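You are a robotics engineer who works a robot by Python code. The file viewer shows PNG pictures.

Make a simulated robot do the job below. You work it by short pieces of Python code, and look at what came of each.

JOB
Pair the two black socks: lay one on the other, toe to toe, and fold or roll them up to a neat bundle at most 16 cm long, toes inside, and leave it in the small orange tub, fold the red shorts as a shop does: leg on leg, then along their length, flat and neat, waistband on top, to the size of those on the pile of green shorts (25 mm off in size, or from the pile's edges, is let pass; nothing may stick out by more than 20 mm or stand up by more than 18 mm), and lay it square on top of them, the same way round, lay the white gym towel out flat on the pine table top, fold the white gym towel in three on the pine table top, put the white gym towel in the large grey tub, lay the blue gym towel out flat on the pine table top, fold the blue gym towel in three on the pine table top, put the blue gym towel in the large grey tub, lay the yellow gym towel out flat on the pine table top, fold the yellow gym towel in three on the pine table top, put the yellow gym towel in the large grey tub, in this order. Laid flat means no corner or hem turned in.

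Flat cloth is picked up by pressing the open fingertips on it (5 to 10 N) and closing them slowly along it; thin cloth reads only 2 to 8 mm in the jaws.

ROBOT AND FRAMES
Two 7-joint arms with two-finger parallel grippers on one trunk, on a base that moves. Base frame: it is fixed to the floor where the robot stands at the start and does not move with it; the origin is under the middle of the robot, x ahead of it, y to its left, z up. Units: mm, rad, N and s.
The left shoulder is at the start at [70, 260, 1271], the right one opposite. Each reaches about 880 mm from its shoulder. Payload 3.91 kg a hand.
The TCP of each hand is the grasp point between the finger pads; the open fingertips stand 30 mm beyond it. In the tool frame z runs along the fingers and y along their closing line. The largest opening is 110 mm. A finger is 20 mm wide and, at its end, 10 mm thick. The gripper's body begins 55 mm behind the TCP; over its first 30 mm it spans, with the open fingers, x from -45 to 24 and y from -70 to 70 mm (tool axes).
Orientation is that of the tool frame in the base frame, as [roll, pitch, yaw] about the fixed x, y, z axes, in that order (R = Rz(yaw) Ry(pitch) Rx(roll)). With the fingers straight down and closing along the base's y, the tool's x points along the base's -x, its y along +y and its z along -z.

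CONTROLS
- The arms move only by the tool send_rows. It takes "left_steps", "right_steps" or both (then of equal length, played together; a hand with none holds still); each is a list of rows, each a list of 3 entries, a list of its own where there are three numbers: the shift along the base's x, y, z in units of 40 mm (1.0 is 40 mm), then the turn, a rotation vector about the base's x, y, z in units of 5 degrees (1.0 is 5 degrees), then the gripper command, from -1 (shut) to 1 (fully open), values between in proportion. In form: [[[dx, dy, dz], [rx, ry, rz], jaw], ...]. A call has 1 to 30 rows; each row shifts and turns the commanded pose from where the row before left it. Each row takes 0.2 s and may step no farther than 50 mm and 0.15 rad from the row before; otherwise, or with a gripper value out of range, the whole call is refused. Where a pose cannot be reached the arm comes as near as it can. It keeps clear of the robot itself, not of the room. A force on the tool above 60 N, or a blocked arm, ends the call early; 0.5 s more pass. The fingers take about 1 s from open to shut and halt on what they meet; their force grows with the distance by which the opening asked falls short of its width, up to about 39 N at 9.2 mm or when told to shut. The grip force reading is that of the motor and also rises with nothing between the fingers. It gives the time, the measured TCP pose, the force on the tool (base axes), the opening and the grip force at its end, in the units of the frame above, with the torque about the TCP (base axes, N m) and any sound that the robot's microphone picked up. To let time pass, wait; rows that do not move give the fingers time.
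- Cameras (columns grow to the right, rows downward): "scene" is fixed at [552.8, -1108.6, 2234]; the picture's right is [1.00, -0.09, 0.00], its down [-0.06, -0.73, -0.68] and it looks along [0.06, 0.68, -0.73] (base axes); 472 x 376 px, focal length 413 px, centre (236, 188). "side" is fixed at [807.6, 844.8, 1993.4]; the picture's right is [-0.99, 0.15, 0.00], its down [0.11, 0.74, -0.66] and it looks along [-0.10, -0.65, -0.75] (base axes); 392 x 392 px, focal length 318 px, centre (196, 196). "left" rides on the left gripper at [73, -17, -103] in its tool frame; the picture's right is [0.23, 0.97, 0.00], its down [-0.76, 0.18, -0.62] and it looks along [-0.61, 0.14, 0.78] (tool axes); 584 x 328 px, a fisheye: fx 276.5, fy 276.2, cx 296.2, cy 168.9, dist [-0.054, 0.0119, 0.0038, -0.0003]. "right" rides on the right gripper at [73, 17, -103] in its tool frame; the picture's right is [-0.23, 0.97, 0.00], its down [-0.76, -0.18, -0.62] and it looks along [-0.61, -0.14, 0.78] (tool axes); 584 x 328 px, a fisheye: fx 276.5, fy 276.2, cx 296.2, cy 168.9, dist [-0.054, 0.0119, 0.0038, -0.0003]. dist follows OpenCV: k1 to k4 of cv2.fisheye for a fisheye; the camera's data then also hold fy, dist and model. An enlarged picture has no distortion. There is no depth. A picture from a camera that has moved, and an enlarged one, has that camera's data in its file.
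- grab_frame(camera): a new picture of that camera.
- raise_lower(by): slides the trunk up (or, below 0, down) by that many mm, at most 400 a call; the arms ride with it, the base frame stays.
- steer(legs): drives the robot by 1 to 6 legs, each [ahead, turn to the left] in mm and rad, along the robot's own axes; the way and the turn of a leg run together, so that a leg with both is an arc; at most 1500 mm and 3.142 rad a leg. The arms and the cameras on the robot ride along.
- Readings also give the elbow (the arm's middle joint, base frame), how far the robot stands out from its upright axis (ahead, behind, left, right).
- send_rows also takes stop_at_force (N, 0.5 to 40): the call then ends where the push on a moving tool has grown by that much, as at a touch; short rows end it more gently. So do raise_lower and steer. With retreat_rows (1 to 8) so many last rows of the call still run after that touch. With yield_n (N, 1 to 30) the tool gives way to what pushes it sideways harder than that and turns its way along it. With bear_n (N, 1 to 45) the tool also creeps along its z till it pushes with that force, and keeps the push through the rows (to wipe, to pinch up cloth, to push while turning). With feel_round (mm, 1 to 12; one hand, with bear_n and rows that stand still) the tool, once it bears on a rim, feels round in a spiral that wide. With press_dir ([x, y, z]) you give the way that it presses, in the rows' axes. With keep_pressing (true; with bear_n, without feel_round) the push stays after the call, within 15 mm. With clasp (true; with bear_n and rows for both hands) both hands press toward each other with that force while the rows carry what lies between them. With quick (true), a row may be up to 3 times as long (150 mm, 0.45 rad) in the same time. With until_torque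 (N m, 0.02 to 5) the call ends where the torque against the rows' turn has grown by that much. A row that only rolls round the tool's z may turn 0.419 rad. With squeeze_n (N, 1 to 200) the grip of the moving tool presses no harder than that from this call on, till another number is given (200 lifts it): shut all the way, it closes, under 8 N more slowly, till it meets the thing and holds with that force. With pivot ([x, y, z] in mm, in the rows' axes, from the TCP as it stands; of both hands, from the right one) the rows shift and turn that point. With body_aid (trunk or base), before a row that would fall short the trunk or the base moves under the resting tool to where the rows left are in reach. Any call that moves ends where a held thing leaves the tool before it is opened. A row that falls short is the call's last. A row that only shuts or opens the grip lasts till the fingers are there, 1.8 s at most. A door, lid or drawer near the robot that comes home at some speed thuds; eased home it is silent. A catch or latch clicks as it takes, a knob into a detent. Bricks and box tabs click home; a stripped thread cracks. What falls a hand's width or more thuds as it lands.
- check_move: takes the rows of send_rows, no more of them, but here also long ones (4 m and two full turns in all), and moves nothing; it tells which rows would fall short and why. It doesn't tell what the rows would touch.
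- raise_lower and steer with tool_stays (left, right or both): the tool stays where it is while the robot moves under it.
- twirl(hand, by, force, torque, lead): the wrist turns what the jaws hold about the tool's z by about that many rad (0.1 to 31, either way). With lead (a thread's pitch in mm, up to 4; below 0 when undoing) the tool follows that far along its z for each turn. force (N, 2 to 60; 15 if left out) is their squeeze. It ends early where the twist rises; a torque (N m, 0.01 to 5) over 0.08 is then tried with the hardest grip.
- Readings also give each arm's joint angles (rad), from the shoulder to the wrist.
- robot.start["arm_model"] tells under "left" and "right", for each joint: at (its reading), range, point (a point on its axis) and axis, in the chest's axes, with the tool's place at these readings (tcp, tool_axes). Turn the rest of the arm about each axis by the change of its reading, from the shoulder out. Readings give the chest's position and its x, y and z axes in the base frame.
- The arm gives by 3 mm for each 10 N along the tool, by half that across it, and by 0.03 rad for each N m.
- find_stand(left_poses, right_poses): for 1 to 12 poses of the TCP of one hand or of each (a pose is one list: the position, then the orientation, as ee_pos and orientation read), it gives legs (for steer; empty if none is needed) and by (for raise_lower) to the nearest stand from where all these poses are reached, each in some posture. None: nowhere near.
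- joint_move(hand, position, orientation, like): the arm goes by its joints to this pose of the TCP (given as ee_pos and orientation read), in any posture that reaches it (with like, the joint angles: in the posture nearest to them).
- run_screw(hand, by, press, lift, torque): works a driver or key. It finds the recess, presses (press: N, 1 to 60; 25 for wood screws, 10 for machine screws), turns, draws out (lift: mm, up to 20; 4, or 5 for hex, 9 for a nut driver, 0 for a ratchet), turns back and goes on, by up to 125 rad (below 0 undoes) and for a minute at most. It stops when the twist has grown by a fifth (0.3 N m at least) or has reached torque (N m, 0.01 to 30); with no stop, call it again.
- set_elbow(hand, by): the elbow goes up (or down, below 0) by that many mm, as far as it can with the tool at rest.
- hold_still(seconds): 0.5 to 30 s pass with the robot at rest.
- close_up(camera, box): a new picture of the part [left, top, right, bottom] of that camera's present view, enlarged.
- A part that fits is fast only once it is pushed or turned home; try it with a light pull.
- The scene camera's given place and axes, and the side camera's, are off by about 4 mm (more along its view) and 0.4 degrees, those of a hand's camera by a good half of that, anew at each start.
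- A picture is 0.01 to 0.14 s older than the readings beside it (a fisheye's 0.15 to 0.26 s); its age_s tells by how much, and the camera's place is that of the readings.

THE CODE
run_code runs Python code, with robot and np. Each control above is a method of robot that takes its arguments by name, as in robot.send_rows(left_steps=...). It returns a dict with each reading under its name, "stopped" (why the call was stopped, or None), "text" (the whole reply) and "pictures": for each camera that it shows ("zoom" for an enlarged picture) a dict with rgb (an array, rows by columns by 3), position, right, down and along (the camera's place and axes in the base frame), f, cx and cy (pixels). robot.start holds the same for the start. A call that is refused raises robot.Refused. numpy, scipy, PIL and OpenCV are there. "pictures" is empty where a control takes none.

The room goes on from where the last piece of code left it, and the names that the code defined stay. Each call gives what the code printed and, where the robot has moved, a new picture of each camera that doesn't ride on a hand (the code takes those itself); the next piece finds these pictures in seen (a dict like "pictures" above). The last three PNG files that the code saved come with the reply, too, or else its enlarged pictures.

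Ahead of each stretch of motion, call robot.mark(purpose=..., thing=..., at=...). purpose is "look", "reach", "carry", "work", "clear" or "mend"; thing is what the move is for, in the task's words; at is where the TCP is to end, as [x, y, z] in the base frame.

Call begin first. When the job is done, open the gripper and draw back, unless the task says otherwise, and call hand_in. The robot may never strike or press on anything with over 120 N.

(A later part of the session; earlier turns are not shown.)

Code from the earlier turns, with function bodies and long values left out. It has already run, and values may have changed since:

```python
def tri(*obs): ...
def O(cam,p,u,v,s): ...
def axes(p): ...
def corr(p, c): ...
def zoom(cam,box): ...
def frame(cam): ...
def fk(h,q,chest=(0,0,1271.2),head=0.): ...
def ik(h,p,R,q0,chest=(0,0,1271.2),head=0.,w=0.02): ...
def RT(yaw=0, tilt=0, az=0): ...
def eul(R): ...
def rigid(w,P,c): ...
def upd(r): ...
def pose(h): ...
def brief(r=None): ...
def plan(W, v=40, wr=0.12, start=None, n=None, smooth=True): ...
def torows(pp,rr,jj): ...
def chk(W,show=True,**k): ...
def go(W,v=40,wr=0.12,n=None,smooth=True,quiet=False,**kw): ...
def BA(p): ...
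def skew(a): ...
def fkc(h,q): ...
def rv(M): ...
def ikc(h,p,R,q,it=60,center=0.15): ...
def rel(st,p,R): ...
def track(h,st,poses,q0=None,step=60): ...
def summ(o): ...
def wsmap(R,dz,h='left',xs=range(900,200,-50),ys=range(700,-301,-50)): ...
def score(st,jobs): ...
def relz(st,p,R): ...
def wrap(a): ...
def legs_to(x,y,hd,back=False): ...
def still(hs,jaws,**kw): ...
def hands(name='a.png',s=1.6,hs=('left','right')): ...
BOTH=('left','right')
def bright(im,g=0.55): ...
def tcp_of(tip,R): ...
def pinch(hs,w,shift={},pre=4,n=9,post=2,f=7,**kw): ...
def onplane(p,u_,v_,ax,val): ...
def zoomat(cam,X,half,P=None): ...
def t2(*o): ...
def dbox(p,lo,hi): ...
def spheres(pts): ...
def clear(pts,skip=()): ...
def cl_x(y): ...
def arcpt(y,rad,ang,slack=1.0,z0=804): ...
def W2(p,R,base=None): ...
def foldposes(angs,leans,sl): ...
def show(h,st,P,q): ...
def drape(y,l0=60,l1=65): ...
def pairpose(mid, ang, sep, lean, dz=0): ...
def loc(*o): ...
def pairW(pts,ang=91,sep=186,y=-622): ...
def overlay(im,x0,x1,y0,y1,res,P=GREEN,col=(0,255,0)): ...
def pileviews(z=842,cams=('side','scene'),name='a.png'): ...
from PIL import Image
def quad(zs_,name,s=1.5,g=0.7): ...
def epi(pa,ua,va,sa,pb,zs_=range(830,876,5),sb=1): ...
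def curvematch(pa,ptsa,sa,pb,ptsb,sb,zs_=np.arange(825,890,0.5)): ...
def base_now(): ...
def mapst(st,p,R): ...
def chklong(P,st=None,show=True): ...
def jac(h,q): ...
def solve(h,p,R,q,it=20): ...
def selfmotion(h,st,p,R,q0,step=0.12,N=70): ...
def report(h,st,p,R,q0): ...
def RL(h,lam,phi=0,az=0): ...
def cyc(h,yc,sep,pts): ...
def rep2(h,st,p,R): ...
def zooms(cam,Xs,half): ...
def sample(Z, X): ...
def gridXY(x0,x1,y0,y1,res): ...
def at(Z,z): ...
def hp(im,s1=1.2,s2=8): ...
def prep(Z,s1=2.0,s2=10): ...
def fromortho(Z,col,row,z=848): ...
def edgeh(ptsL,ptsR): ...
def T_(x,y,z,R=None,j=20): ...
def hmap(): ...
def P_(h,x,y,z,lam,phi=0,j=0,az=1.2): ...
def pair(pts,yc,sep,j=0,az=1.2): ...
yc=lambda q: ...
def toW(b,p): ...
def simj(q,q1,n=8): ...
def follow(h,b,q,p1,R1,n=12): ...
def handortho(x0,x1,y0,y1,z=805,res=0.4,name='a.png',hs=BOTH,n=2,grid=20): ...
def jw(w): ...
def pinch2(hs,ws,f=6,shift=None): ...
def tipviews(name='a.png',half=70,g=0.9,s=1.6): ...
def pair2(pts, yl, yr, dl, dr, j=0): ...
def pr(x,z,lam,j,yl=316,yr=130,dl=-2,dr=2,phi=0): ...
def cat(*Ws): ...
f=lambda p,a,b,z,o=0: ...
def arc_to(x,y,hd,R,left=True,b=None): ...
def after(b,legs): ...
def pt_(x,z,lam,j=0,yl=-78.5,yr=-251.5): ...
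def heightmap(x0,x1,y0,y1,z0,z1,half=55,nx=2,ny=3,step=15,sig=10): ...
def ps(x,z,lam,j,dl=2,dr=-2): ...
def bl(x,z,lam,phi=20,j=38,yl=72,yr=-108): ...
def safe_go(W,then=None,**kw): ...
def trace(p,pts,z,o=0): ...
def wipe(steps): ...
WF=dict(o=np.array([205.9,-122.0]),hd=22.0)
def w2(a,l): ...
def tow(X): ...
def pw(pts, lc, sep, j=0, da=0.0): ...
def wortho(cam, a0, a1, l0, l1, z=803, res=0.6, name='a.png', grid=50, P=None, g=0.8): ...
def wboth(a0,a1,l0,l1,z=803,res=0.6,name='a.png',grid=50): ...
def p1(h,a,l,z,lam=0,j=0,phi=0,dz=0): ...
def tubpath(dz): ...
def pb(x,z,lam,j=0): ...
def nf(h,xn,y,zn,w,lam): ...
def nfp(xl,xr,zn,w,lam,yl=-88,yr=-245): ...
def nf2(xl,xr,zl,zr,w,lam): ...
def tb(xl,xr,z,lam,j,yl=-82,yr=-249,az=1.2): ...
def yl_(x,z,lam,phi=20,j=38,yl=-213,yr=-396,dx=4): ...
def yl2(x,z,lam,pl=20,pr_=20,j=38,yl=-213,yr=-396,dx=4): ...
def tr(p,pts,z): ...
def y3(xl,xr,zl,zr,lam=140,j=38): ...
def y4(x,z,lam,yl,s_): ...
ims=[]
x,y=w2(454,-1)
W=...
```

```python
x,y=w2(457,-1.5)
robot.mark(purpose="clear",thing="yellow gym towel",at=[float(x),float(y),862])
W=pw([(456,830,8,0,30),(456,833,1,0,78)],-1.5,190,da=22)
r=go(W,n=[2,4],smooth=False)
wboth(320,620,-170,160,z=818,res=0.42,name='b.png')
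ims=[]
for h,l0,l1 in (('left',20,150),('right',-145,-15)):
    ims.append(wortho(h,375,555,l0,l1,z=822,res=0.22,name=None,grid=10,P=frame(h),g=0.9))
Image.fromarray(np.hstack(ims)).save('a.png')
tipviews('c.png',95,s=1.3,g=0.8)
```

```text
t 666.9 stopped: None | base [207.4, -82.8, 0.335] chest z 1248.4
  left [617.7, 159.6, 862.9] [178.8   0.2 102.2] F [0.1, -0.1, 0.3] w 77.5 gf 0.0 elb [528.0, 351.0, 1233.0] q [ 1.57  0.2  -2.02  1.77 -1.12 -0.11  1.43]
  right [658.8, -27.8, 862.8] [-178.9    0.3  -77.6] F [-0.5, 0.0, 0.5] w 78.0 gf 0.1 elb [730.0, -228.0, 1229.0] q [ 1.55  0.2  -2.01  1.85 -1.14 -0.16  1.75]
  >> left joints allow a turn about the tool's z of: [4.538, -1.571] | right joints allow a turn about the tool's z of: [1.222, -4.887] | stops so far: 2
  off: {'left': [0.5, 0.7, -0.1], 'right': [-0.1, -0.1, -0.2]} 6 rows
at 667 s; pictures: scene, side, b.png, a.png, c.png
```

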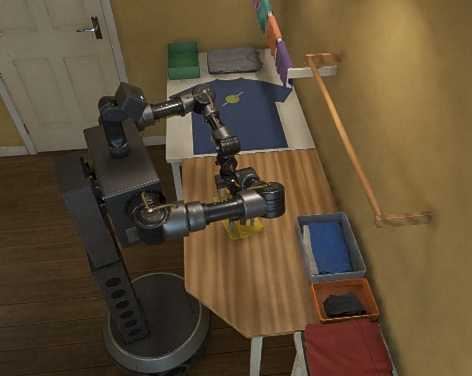

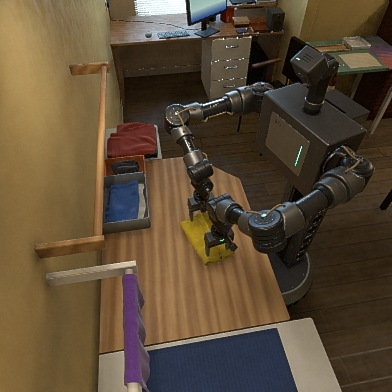

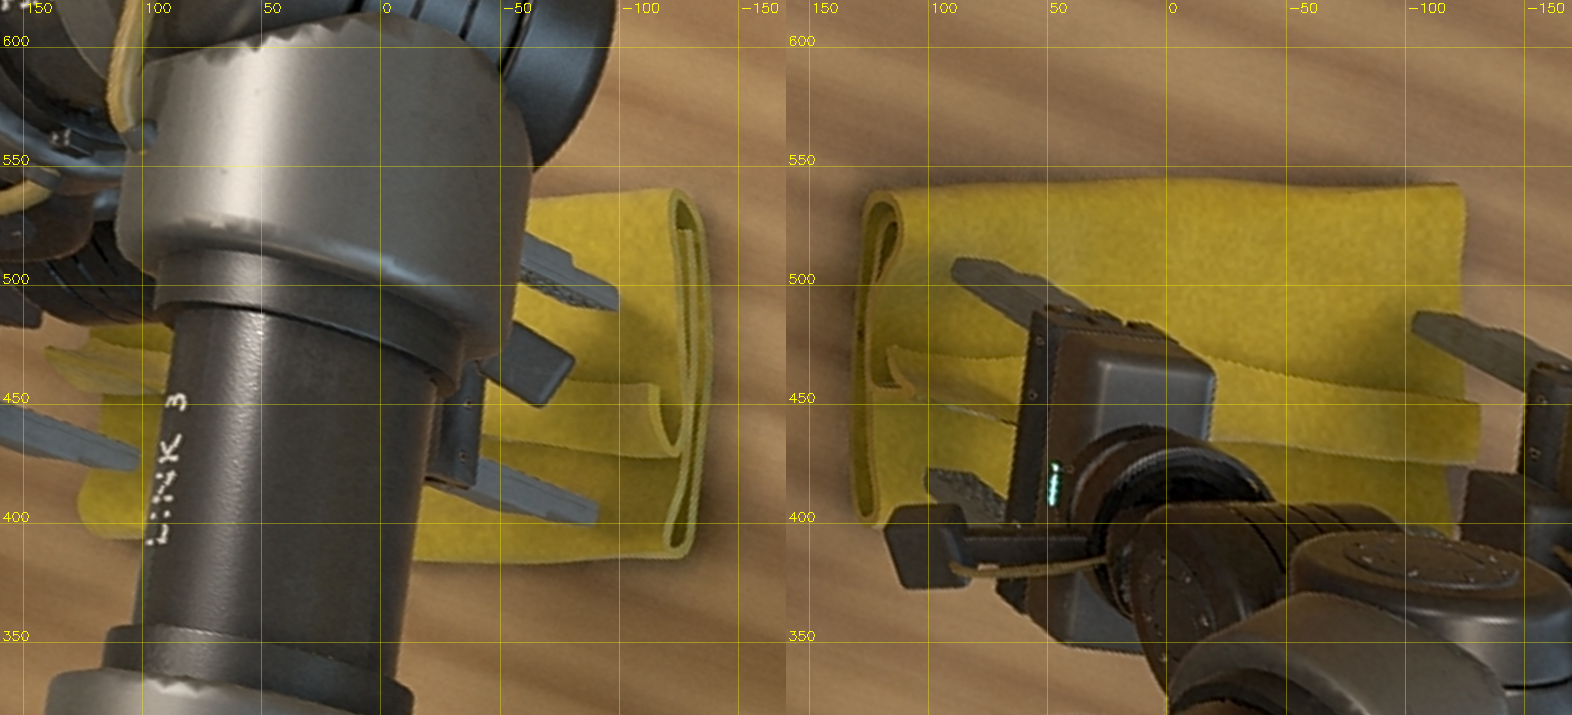

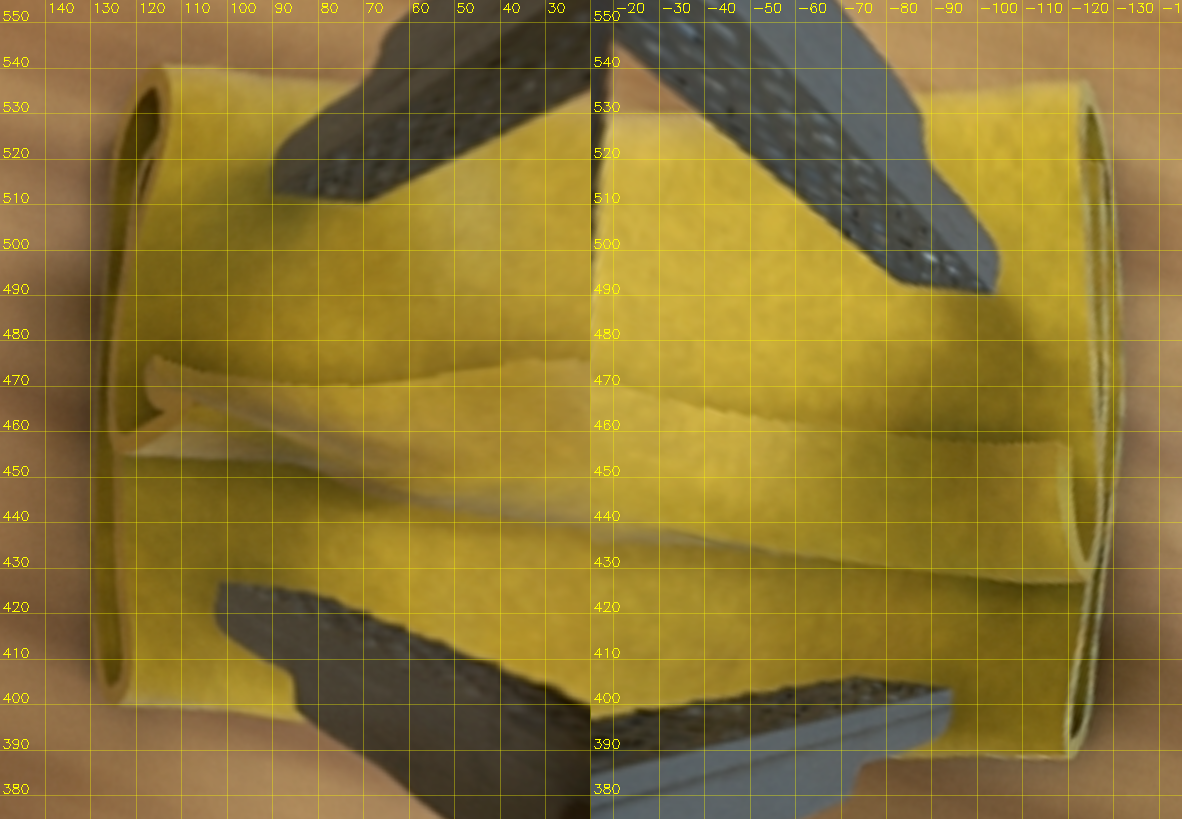

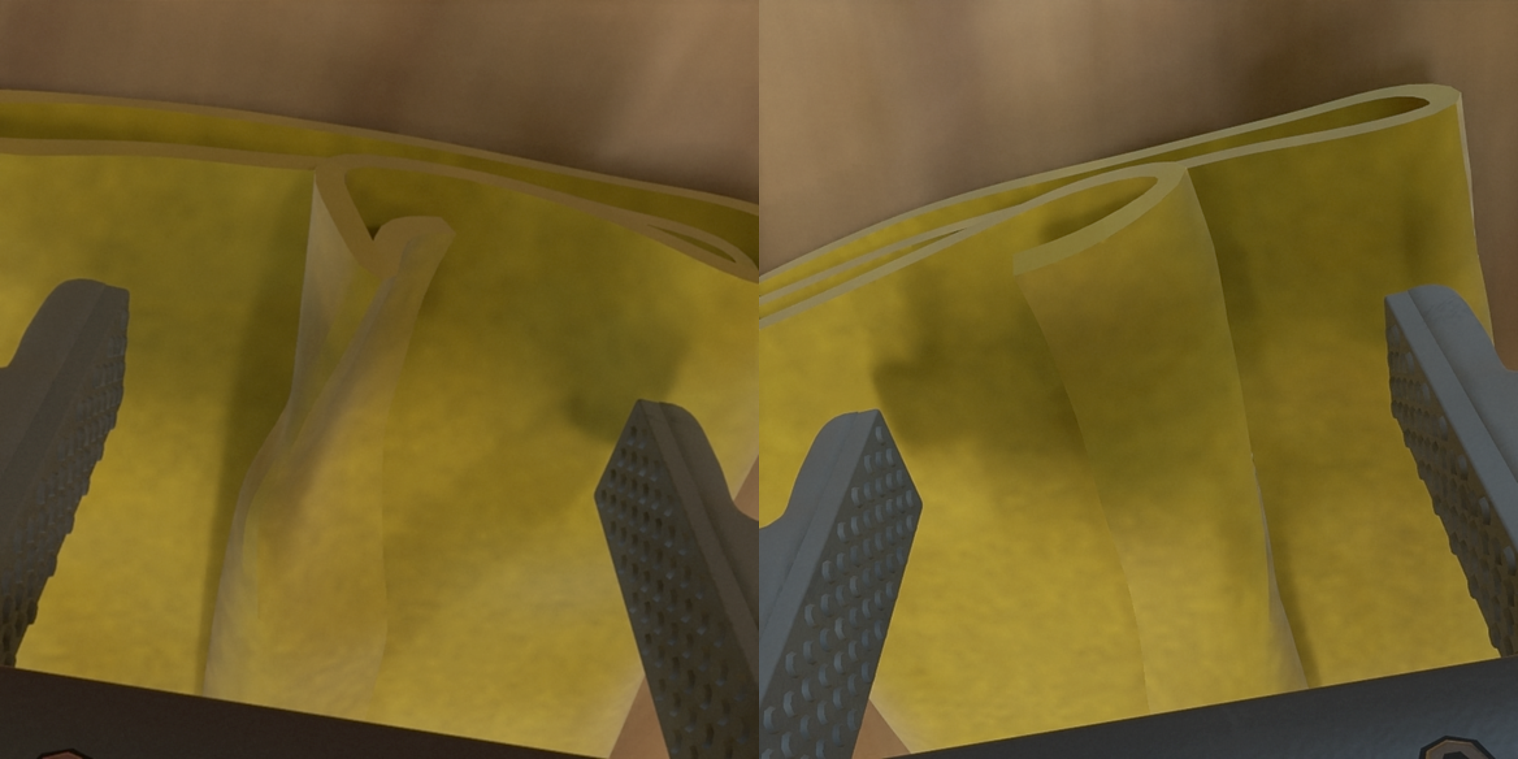

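```python
x,y=w2(395,-1)
robot.mark(purpose="work",thing="yellow gym towel",at=[float(x),float(y),895])
W=cat(pw([(444,824,-10,0,70)],-1,178,da=12),pw([(404,824,-10,0,70),(372,830,-10,0,70),(358,843,-8,0,70),(385,866,0,0,60)],-1,178,da=18))
r=safe_go(W,n=[3,5,4,2,2],smooth=False)
wboth(320,620,-170,160,z=815,res=0.42,name='b.png')
ims=[]
for h,l0,l1 in (('left',20,150),('right',-145,-15)):
    ims.append(wortho(h,370,555,l0,l1,z=819,res=0.22,name=None,grid=10,P=frame(h),g=0.9))
Image.fromarray(np.hstack(ims)).save('a.png')
hands('c.png',1.6)
```

```text
t 670.8 stopped: None | base [207.4, -82.8, 0.335] chest z 1251.6
  left [550.6, 129.2, 896.3] [-179.8   -0.4  103.7] F [-0.1, -0.4, 0.2] w 59.5 gf 0.1 elb [532.0, 344.0, 1249.0] q [ 1.6   0.18 -1.97  2.05 -1.22 -0.15  1.75]
  right [592.6, -44.2, 896.1] [179.8   0.  -76.7] F [-0.5, 0.1, 0.5] w 59.8 gf 0.2 elb [728.0, -216.0, 1246.0] q [ 1.59  0.17 -1.96  2.11 -1.22 -0.18  2.01]
  >> left joints allow a turn about the tool's z of: [4.712, -1.222] | right joints allow a turn about the tool's z of: [0.873, -5.061] | stops so far: 2
  off: {'left': [0.0, -0.6, 0.3], 'right': [0.5, -0.0, 0.1]} 16 rows
at 671 s; pictures: scene, side, b.png, a.png, c.png
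```

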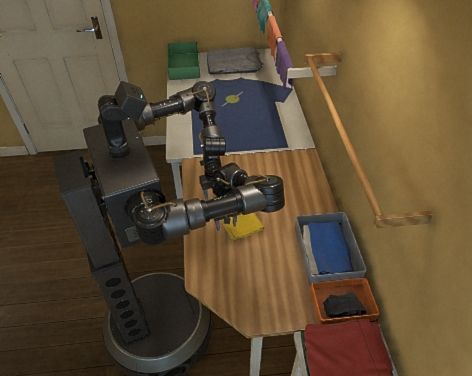

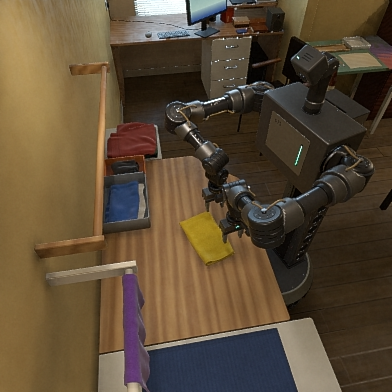

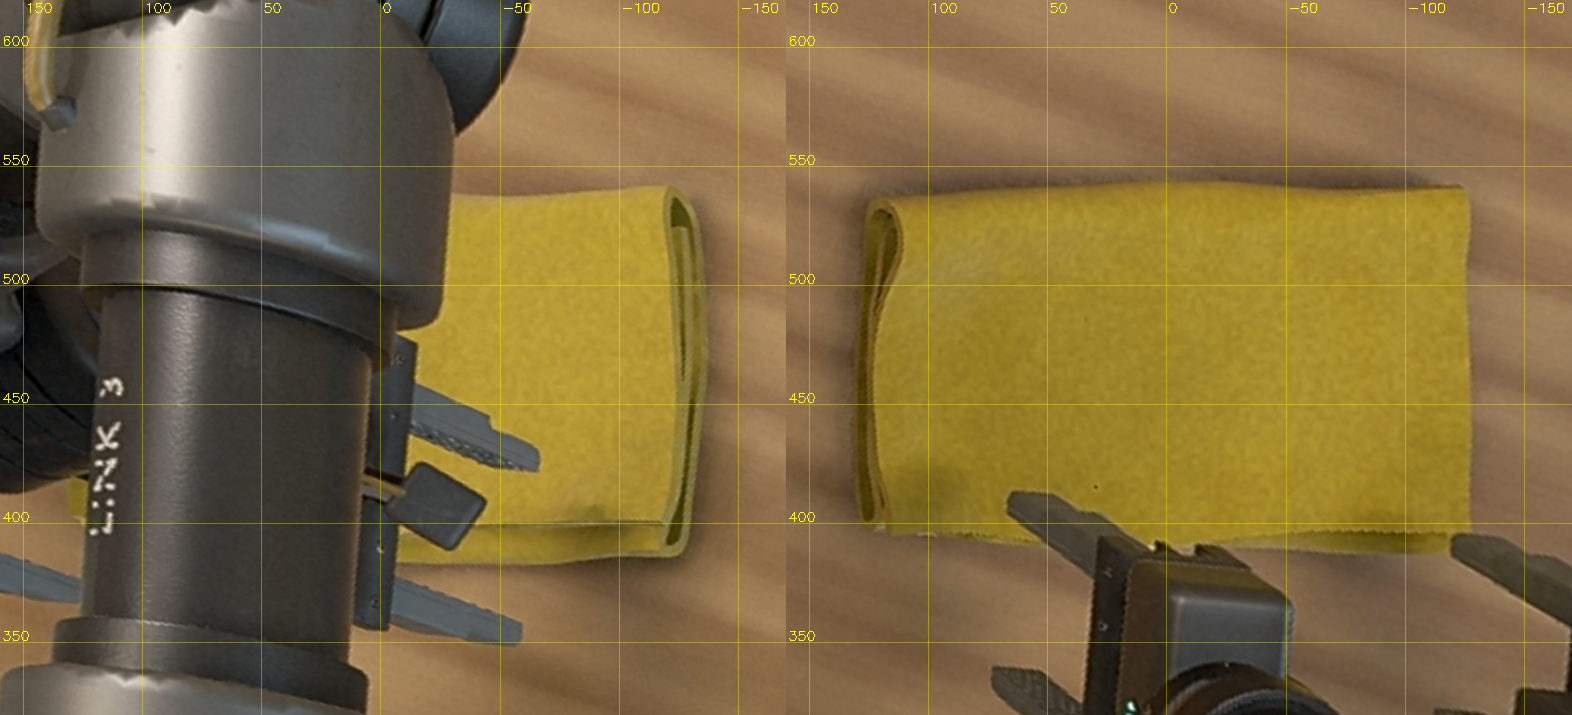

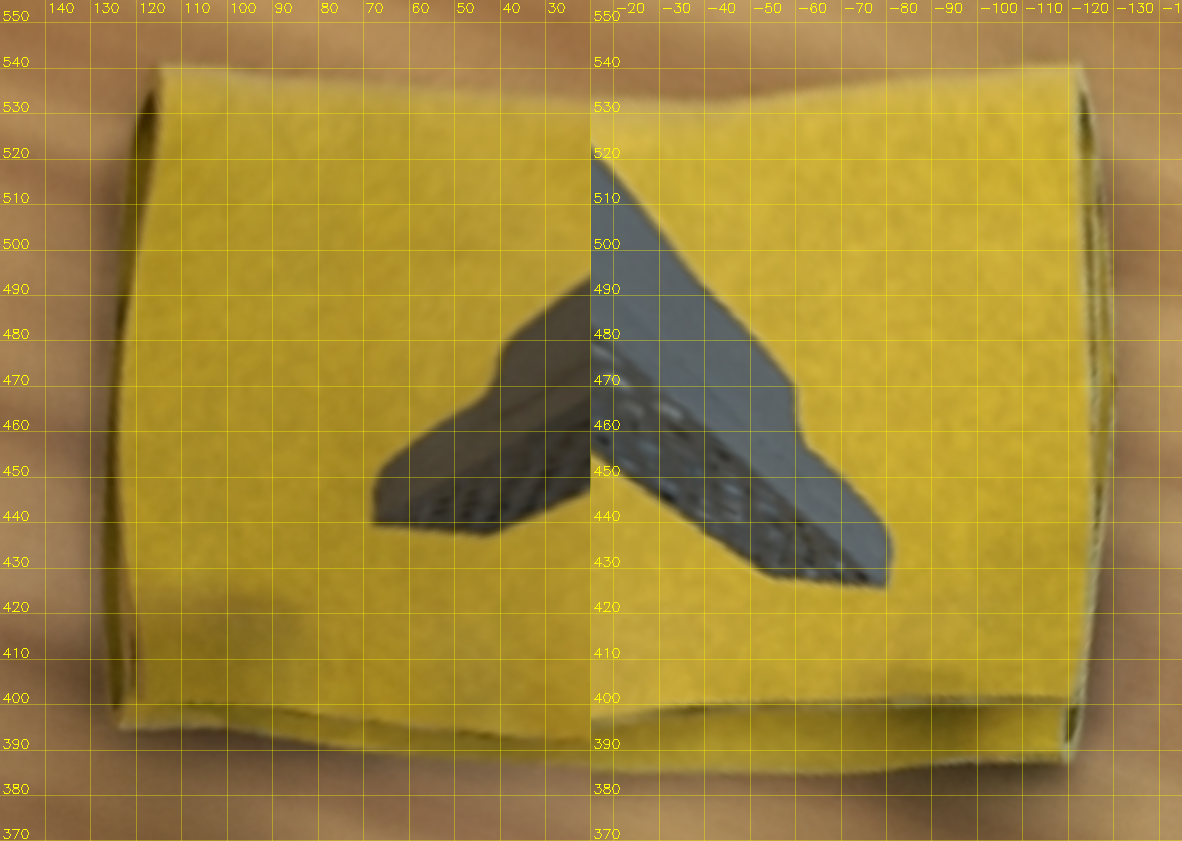

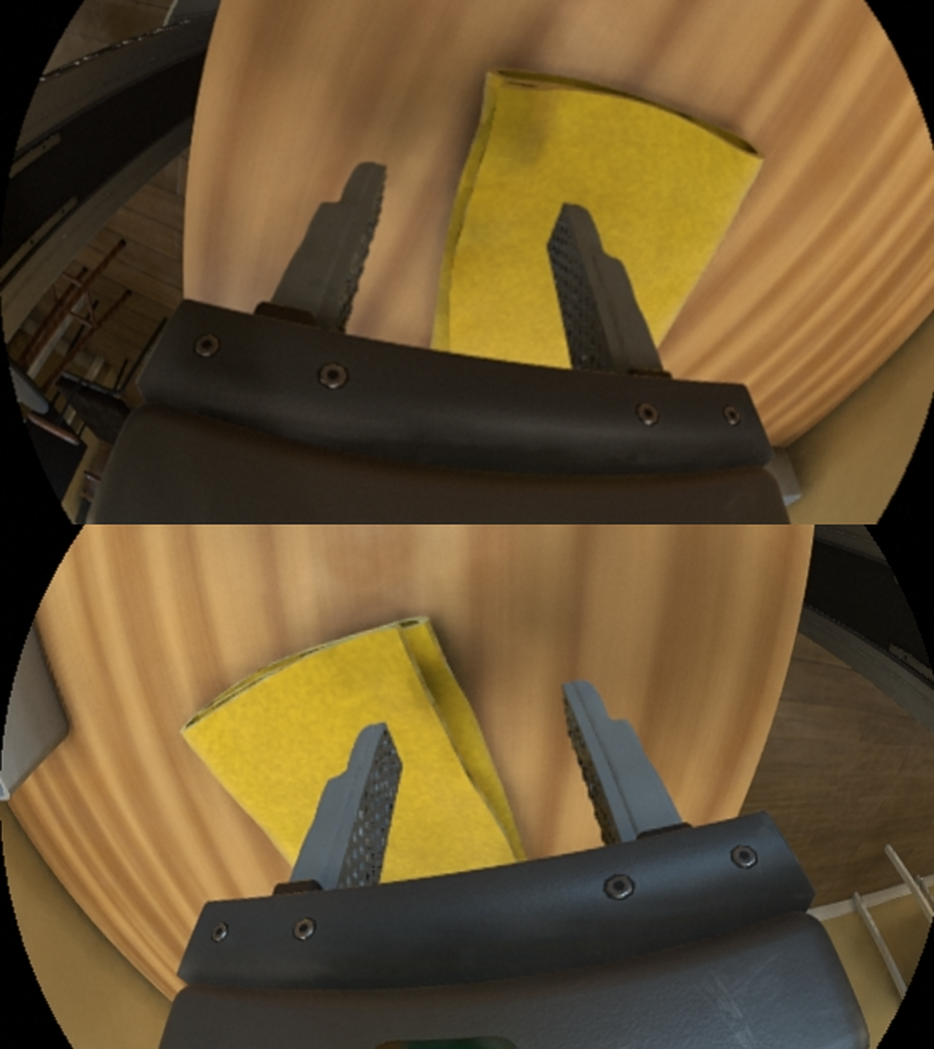

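```python
print(WF, base_now() if callable(base_now) else base_now)
print(pose('left'),pose('right'))
p=robot.grab_frame(camera='side'); p2=robot.grab_frame(camera='scene')
wboth(340,600,-180,180,z=815,res=0.5,name='y0.png')
```

```text
{'o': array([207.4, -82.8]), 'hd': 19.19408613688258} [ 2.0740e+02 -8.2800e+01  3.3500e-01  1.2516e+03]
(array([550.6, 129.2, 896.3]), array([[-0.23692324,  0.97151473, -0.00514883],
       [ 0.97150315,  0.23695195,  0.00594939],
       [ 0.00699994, -0.00359256, -0.99996905]])) (array([592.6, -44.2, 896.1]), array([[ 2.29726178e-01, -9.73249021e-01, -3.49656163e-03],
       [-9.73255302e-01, -2.29724695e-01, -8.25324802e-04],
       [ 2.16840434e-19,  3.59264586e-03, -9.99993546e-01]]))
at 671 s; pictures: y0.png
```

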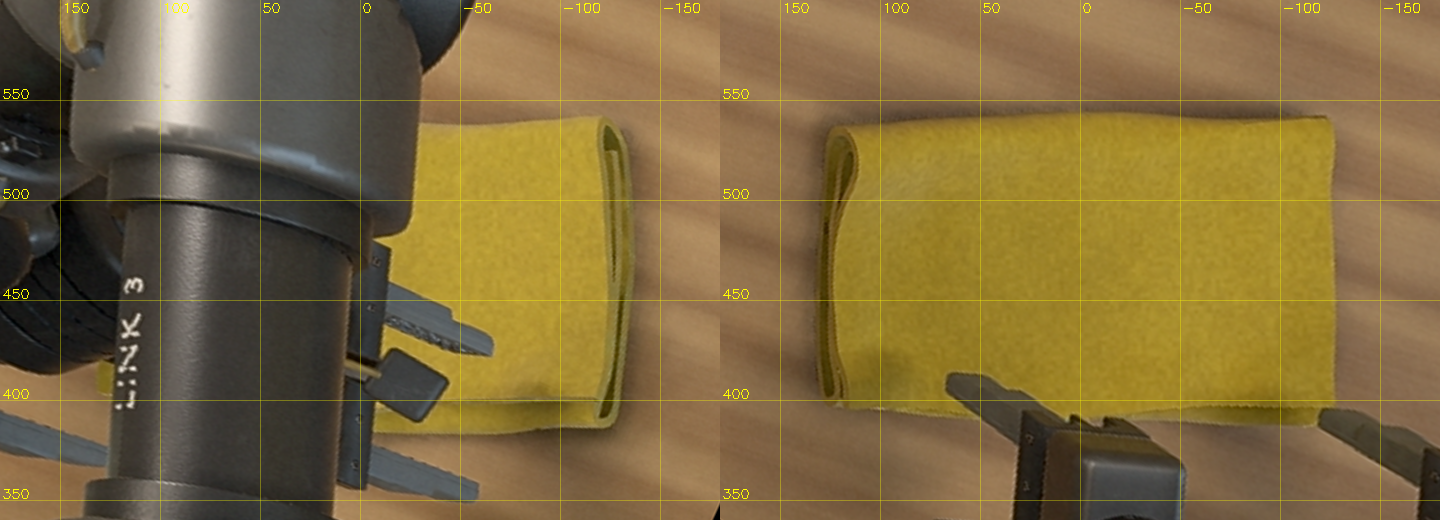

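```python
W=pw([(425,848,4,0,54),(433,830,5,0,54),(433,816,5,0,54),(443,848,6,0,0),(478,903,12,0,0),(520,1015,27,0,0)],-1,172,da=2)
chklong(W)
st=[339,-64,-0.065,1251.6]
W2=cat(tb(880,880,1020,20,0),tb(917,917,960,9,0),tb(916,908,938,2,0),tb(923,918,924,2,0),tb(944,940,917,4,0),tb(963,960,902,8,0),tb(980,978,886,11,0),tb(990,988,877,13,0),nfp(1010,1012,873,56,36),nfp(1062,1067,872,26,40))
chklong(W2,st)
a=zoomat('side',[1000,-166,850],32); b=zoomat('scene',[1000,-166,850],36)
print(type(a))
```

```text
every row is in reach
every row is in reach
<class 'dict'>
at 671 s; pictures: scene, side, 1866_zoom.png, 1868_zoom.png
```

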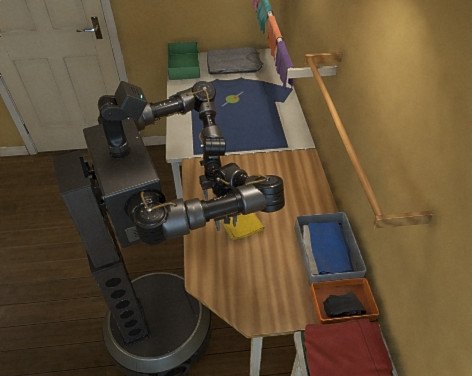

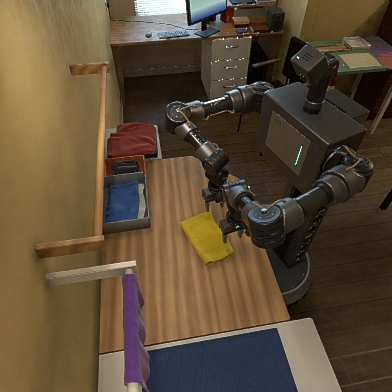

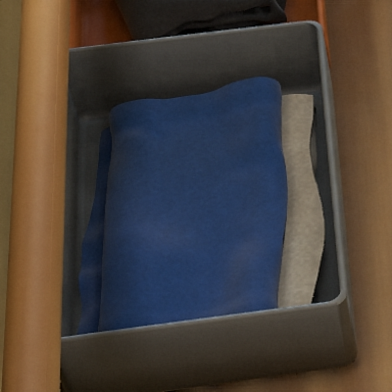

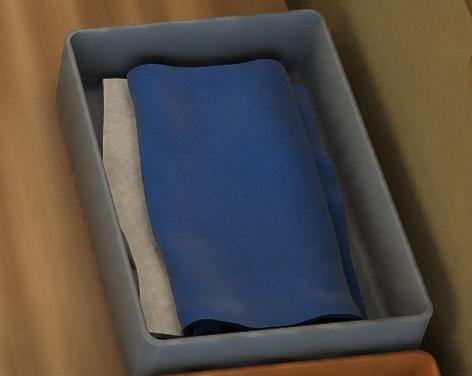

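```python
x,y=w2(433,-1); robot.mark(purpose='reach',thing='yellow gym towel',at=[float(x),float(y),846.])
r=go(pw([(422,852,4,0,54),(433,836,5,0,54),(433,817,5,0,54)],-1,174,da=2),n=[2,2,3])
print(r['left_force'] if 'left_force' in r else [k for k in r])
tipviews('y1.png',130)
```

```text
t 672.7 stopped: None | base [207.4, -82.8, 0.335] chest z 1248.4
  left [586.2, 140.5, 846.9] [ 1.748e+02 -1.000e-01  1.085e+02] F [0.0, 0.0, 0.6] w 53.6 gf 0.0 elb [532.0, 341.0, 1214.0] q [ 1.52  0.17 -2.03  1.9  -1.15 -0.29  1.69]
  right [641.1, -24.2, 846.8] [-174.9   -0.3  -71.5] F [-0.6, -0.1, 1.1] w 53.8 gf 0.0 elb [725.0, -211.0, 1215.0] q [ 1.52  0.15 -2.04  1.9  -1.15 -0.28  1.74]
  >> left joints allow a turn about the tool's z of: [4.712, -1.396] | right joints allow a turn about the tool's z of: [1.222, -4.887] | stops so far: 2
  off: {'left': [-0.3, 0.2, 0.0], 'right': [-0.7, 0.5, -0.1]} 7 rows
['stopped', 'text', 'clock', 'left_ee_pos', 'left_orientation', 'left_contact_force', 'left_wrist_torque', 'left_grip_width', 'left_finger_force', 'left_joint angles', 'left_elbow', 'right_ee_pos', 'right_orientation', 'right_contact_force', 'right_wrist_torque', 'right_grip_width', 'right_finger_force', 'right_joint angles', 'right_elbow', "left joints allow a turn about the tool's z of", "right joints allow a turn about the tool's z of", 'trunk travel left (down, up)', 'robot x, y, heading', 'stands out', 'chest position', 'chest axes', 'stops so far', 'pictures']
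at 673 s; pictures: scene, side, y1.png
```

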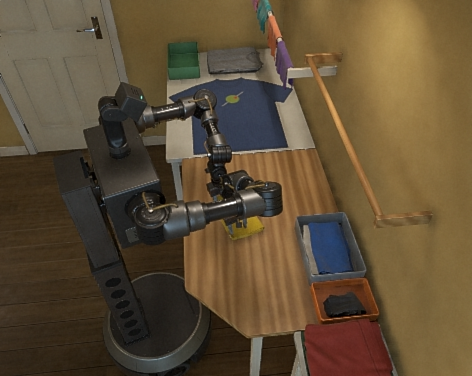

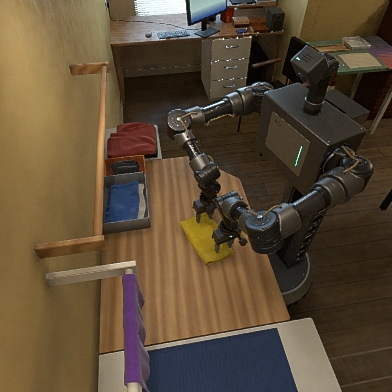

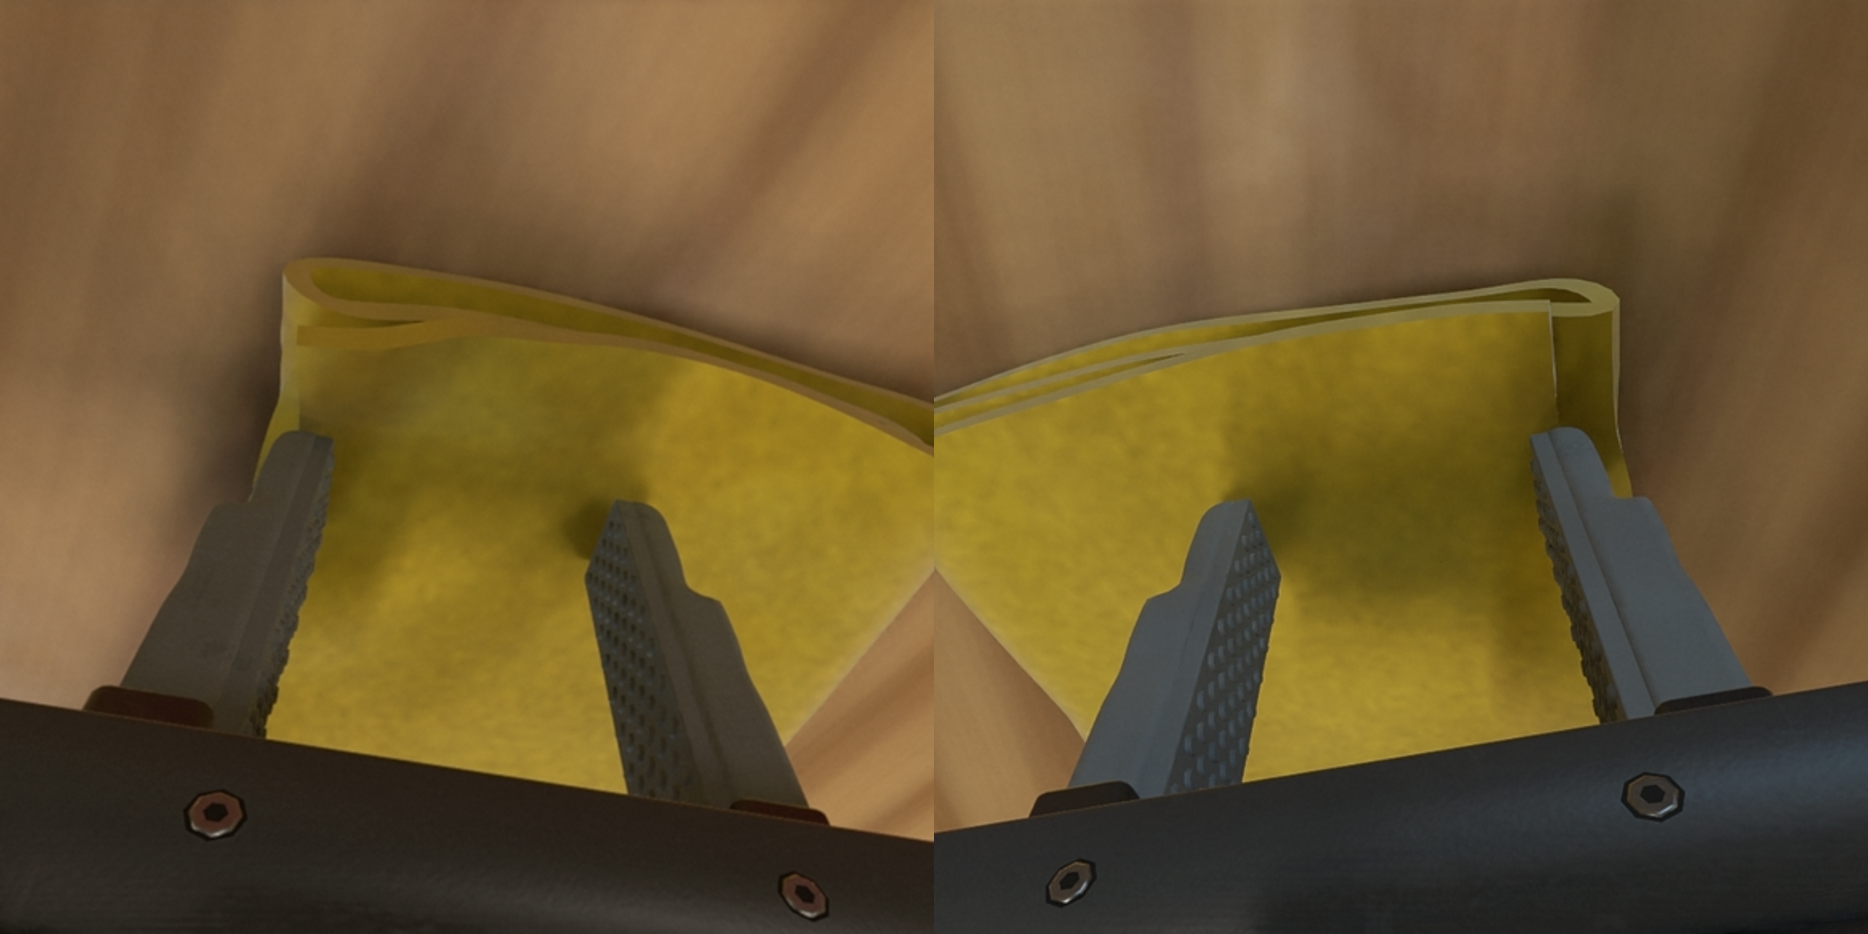

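```python
r=pinch2(BOTH,[54,54,54,45,36,27,0,0],f=8)
tipviews('y2.png',150)
```

```text
t 676.5 stopped: None | base [207.5, -82.8, 0.335] chest z 1248.4
  left [586.7, 139.5, 840.0] [174.6   0.3 108.4] F [1.0, -1.0, 8.0] w 8.3 gf 38.5 elb [531.0, 341.0, 1207.0] q [ 1.5   0.17 -2.04  1.88 -1.14 -0.3   1.67]
  right [641.8, -24.0, 839.8] [-174.8    0.   -71.3] F [-1.2, 2.0, 8.0] w 8.6 gf 39.1 elb [725.0, -213.0, 1209.0] q [ 1.5   0.16 -2.05  1.88 -1.14 -0.3   1.71]
  >> left joints allow a turn about the tool's z of: [4.712, -1.396] | right joints allow a turn about the tool's z of: [1.222, -4.887] | stops so far: 2
at 677 s; pictures: scene, side, y2.png
```

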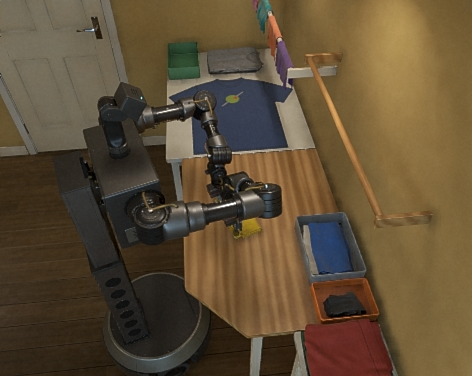

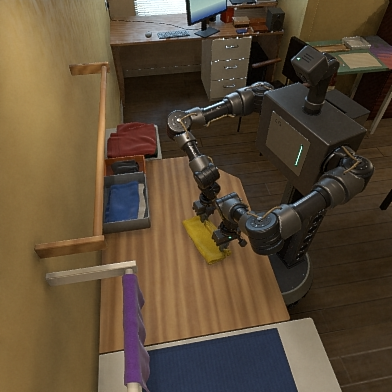

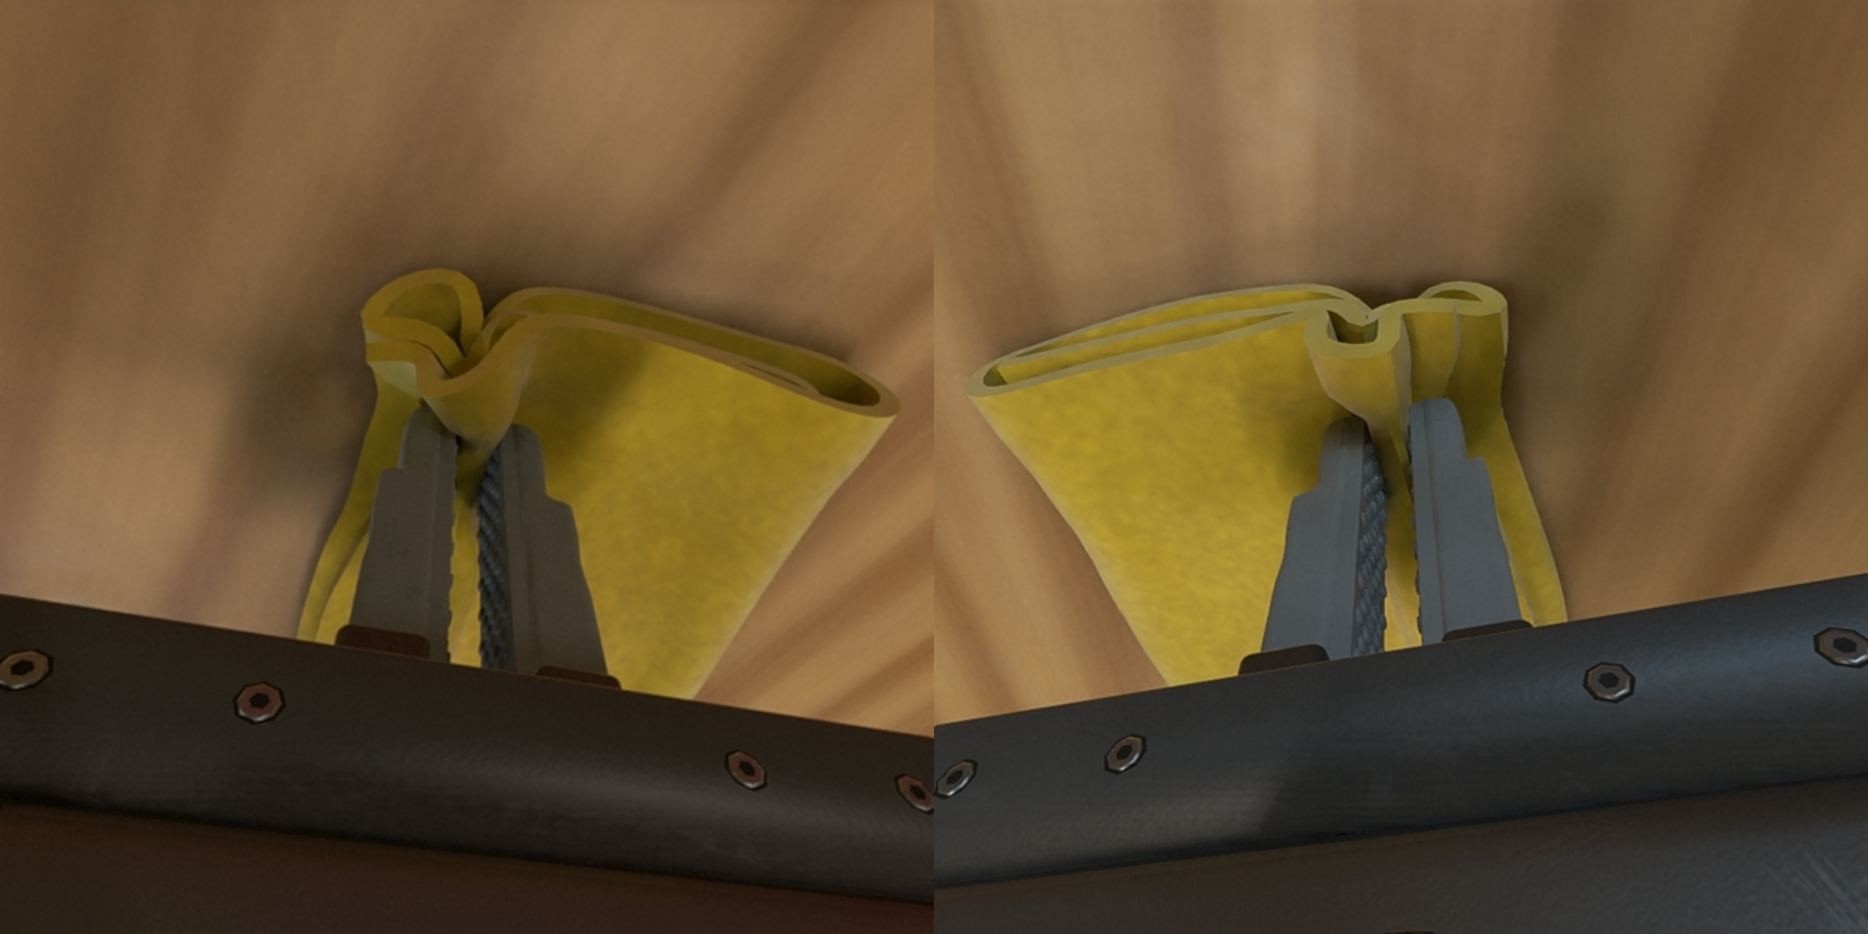

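```python
tipviews('y2.png',62)
```

```text
at 677 s; pictures: y2.png
```

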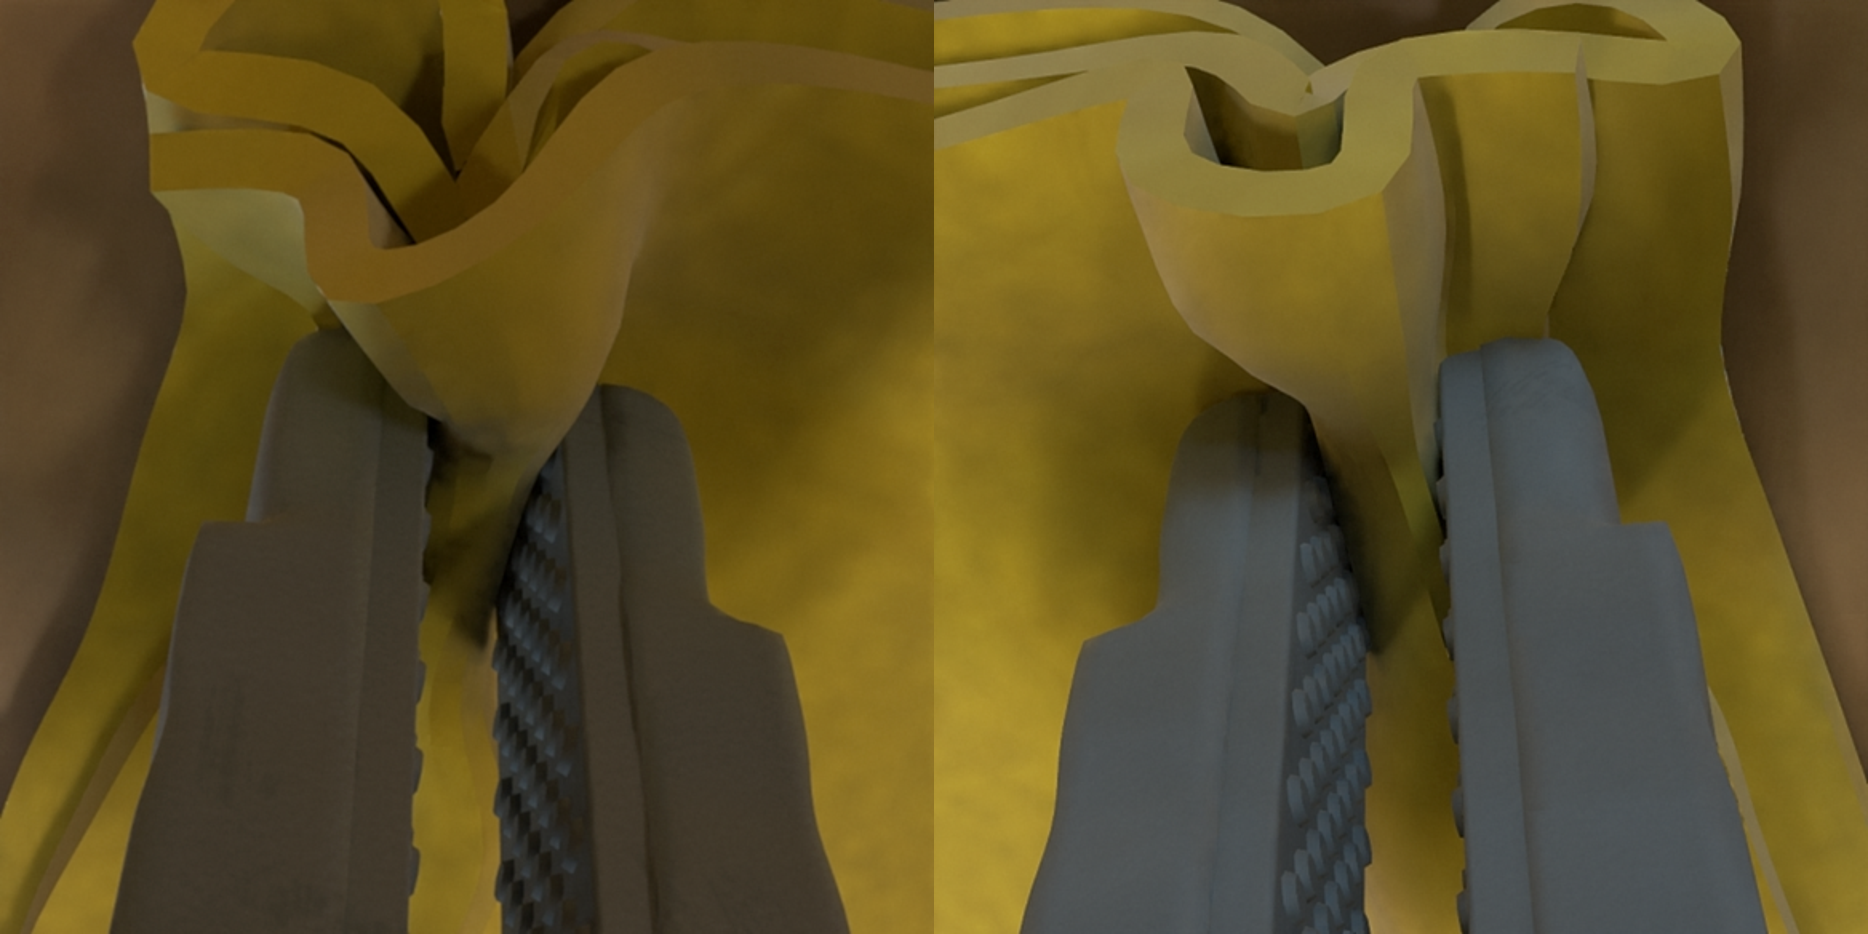

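```python
robot.mark(purpose='carry',thing='yellow gym towel',at=[985.,-166.,907.])
r=go(pw([(436,826,5),(444,852,6)],-1,173,da=2),n=[2,2],squeeze_n=38)
tipviews('y3.png',130)
```

```text
t 677.7 stopped: None | base [207.4, -82.8, 0.335] chest z 1248.3
  left [596.7, 144.5, 879.8] [174.4   0.  108.2] F [0.7, -2.0, 0.0] w 7.8 gf 37.3 elb [530.0, 347.0, 1238.0] q [ 1.58  0.18 -1.99  1.93 -1.19 -0.23  1.7 ]
  right [651.5, -21.1, 879.2] [-174.3   -0.2  -71.4] F [-1.2, 1.9, 0.3] w 8.3 gf 38.9 elb [728.0, -216.0, 1239.0] q [ 1.58  0.17 -2.    1.93 -1.19 -0.23  1.75]
  >> left joints allow a turn about the tool's z of: [4.887, -1.222] | right joints allow a turn about the tool's z of: [1.222, -4.887] | stops so far: 2
  off: {'left': [0.1, 1.2, -2.0], 'right': [-0.1, -0.3, -2.6]} 4 rows
at 678 s; pictures: scene, side, y3.png
```

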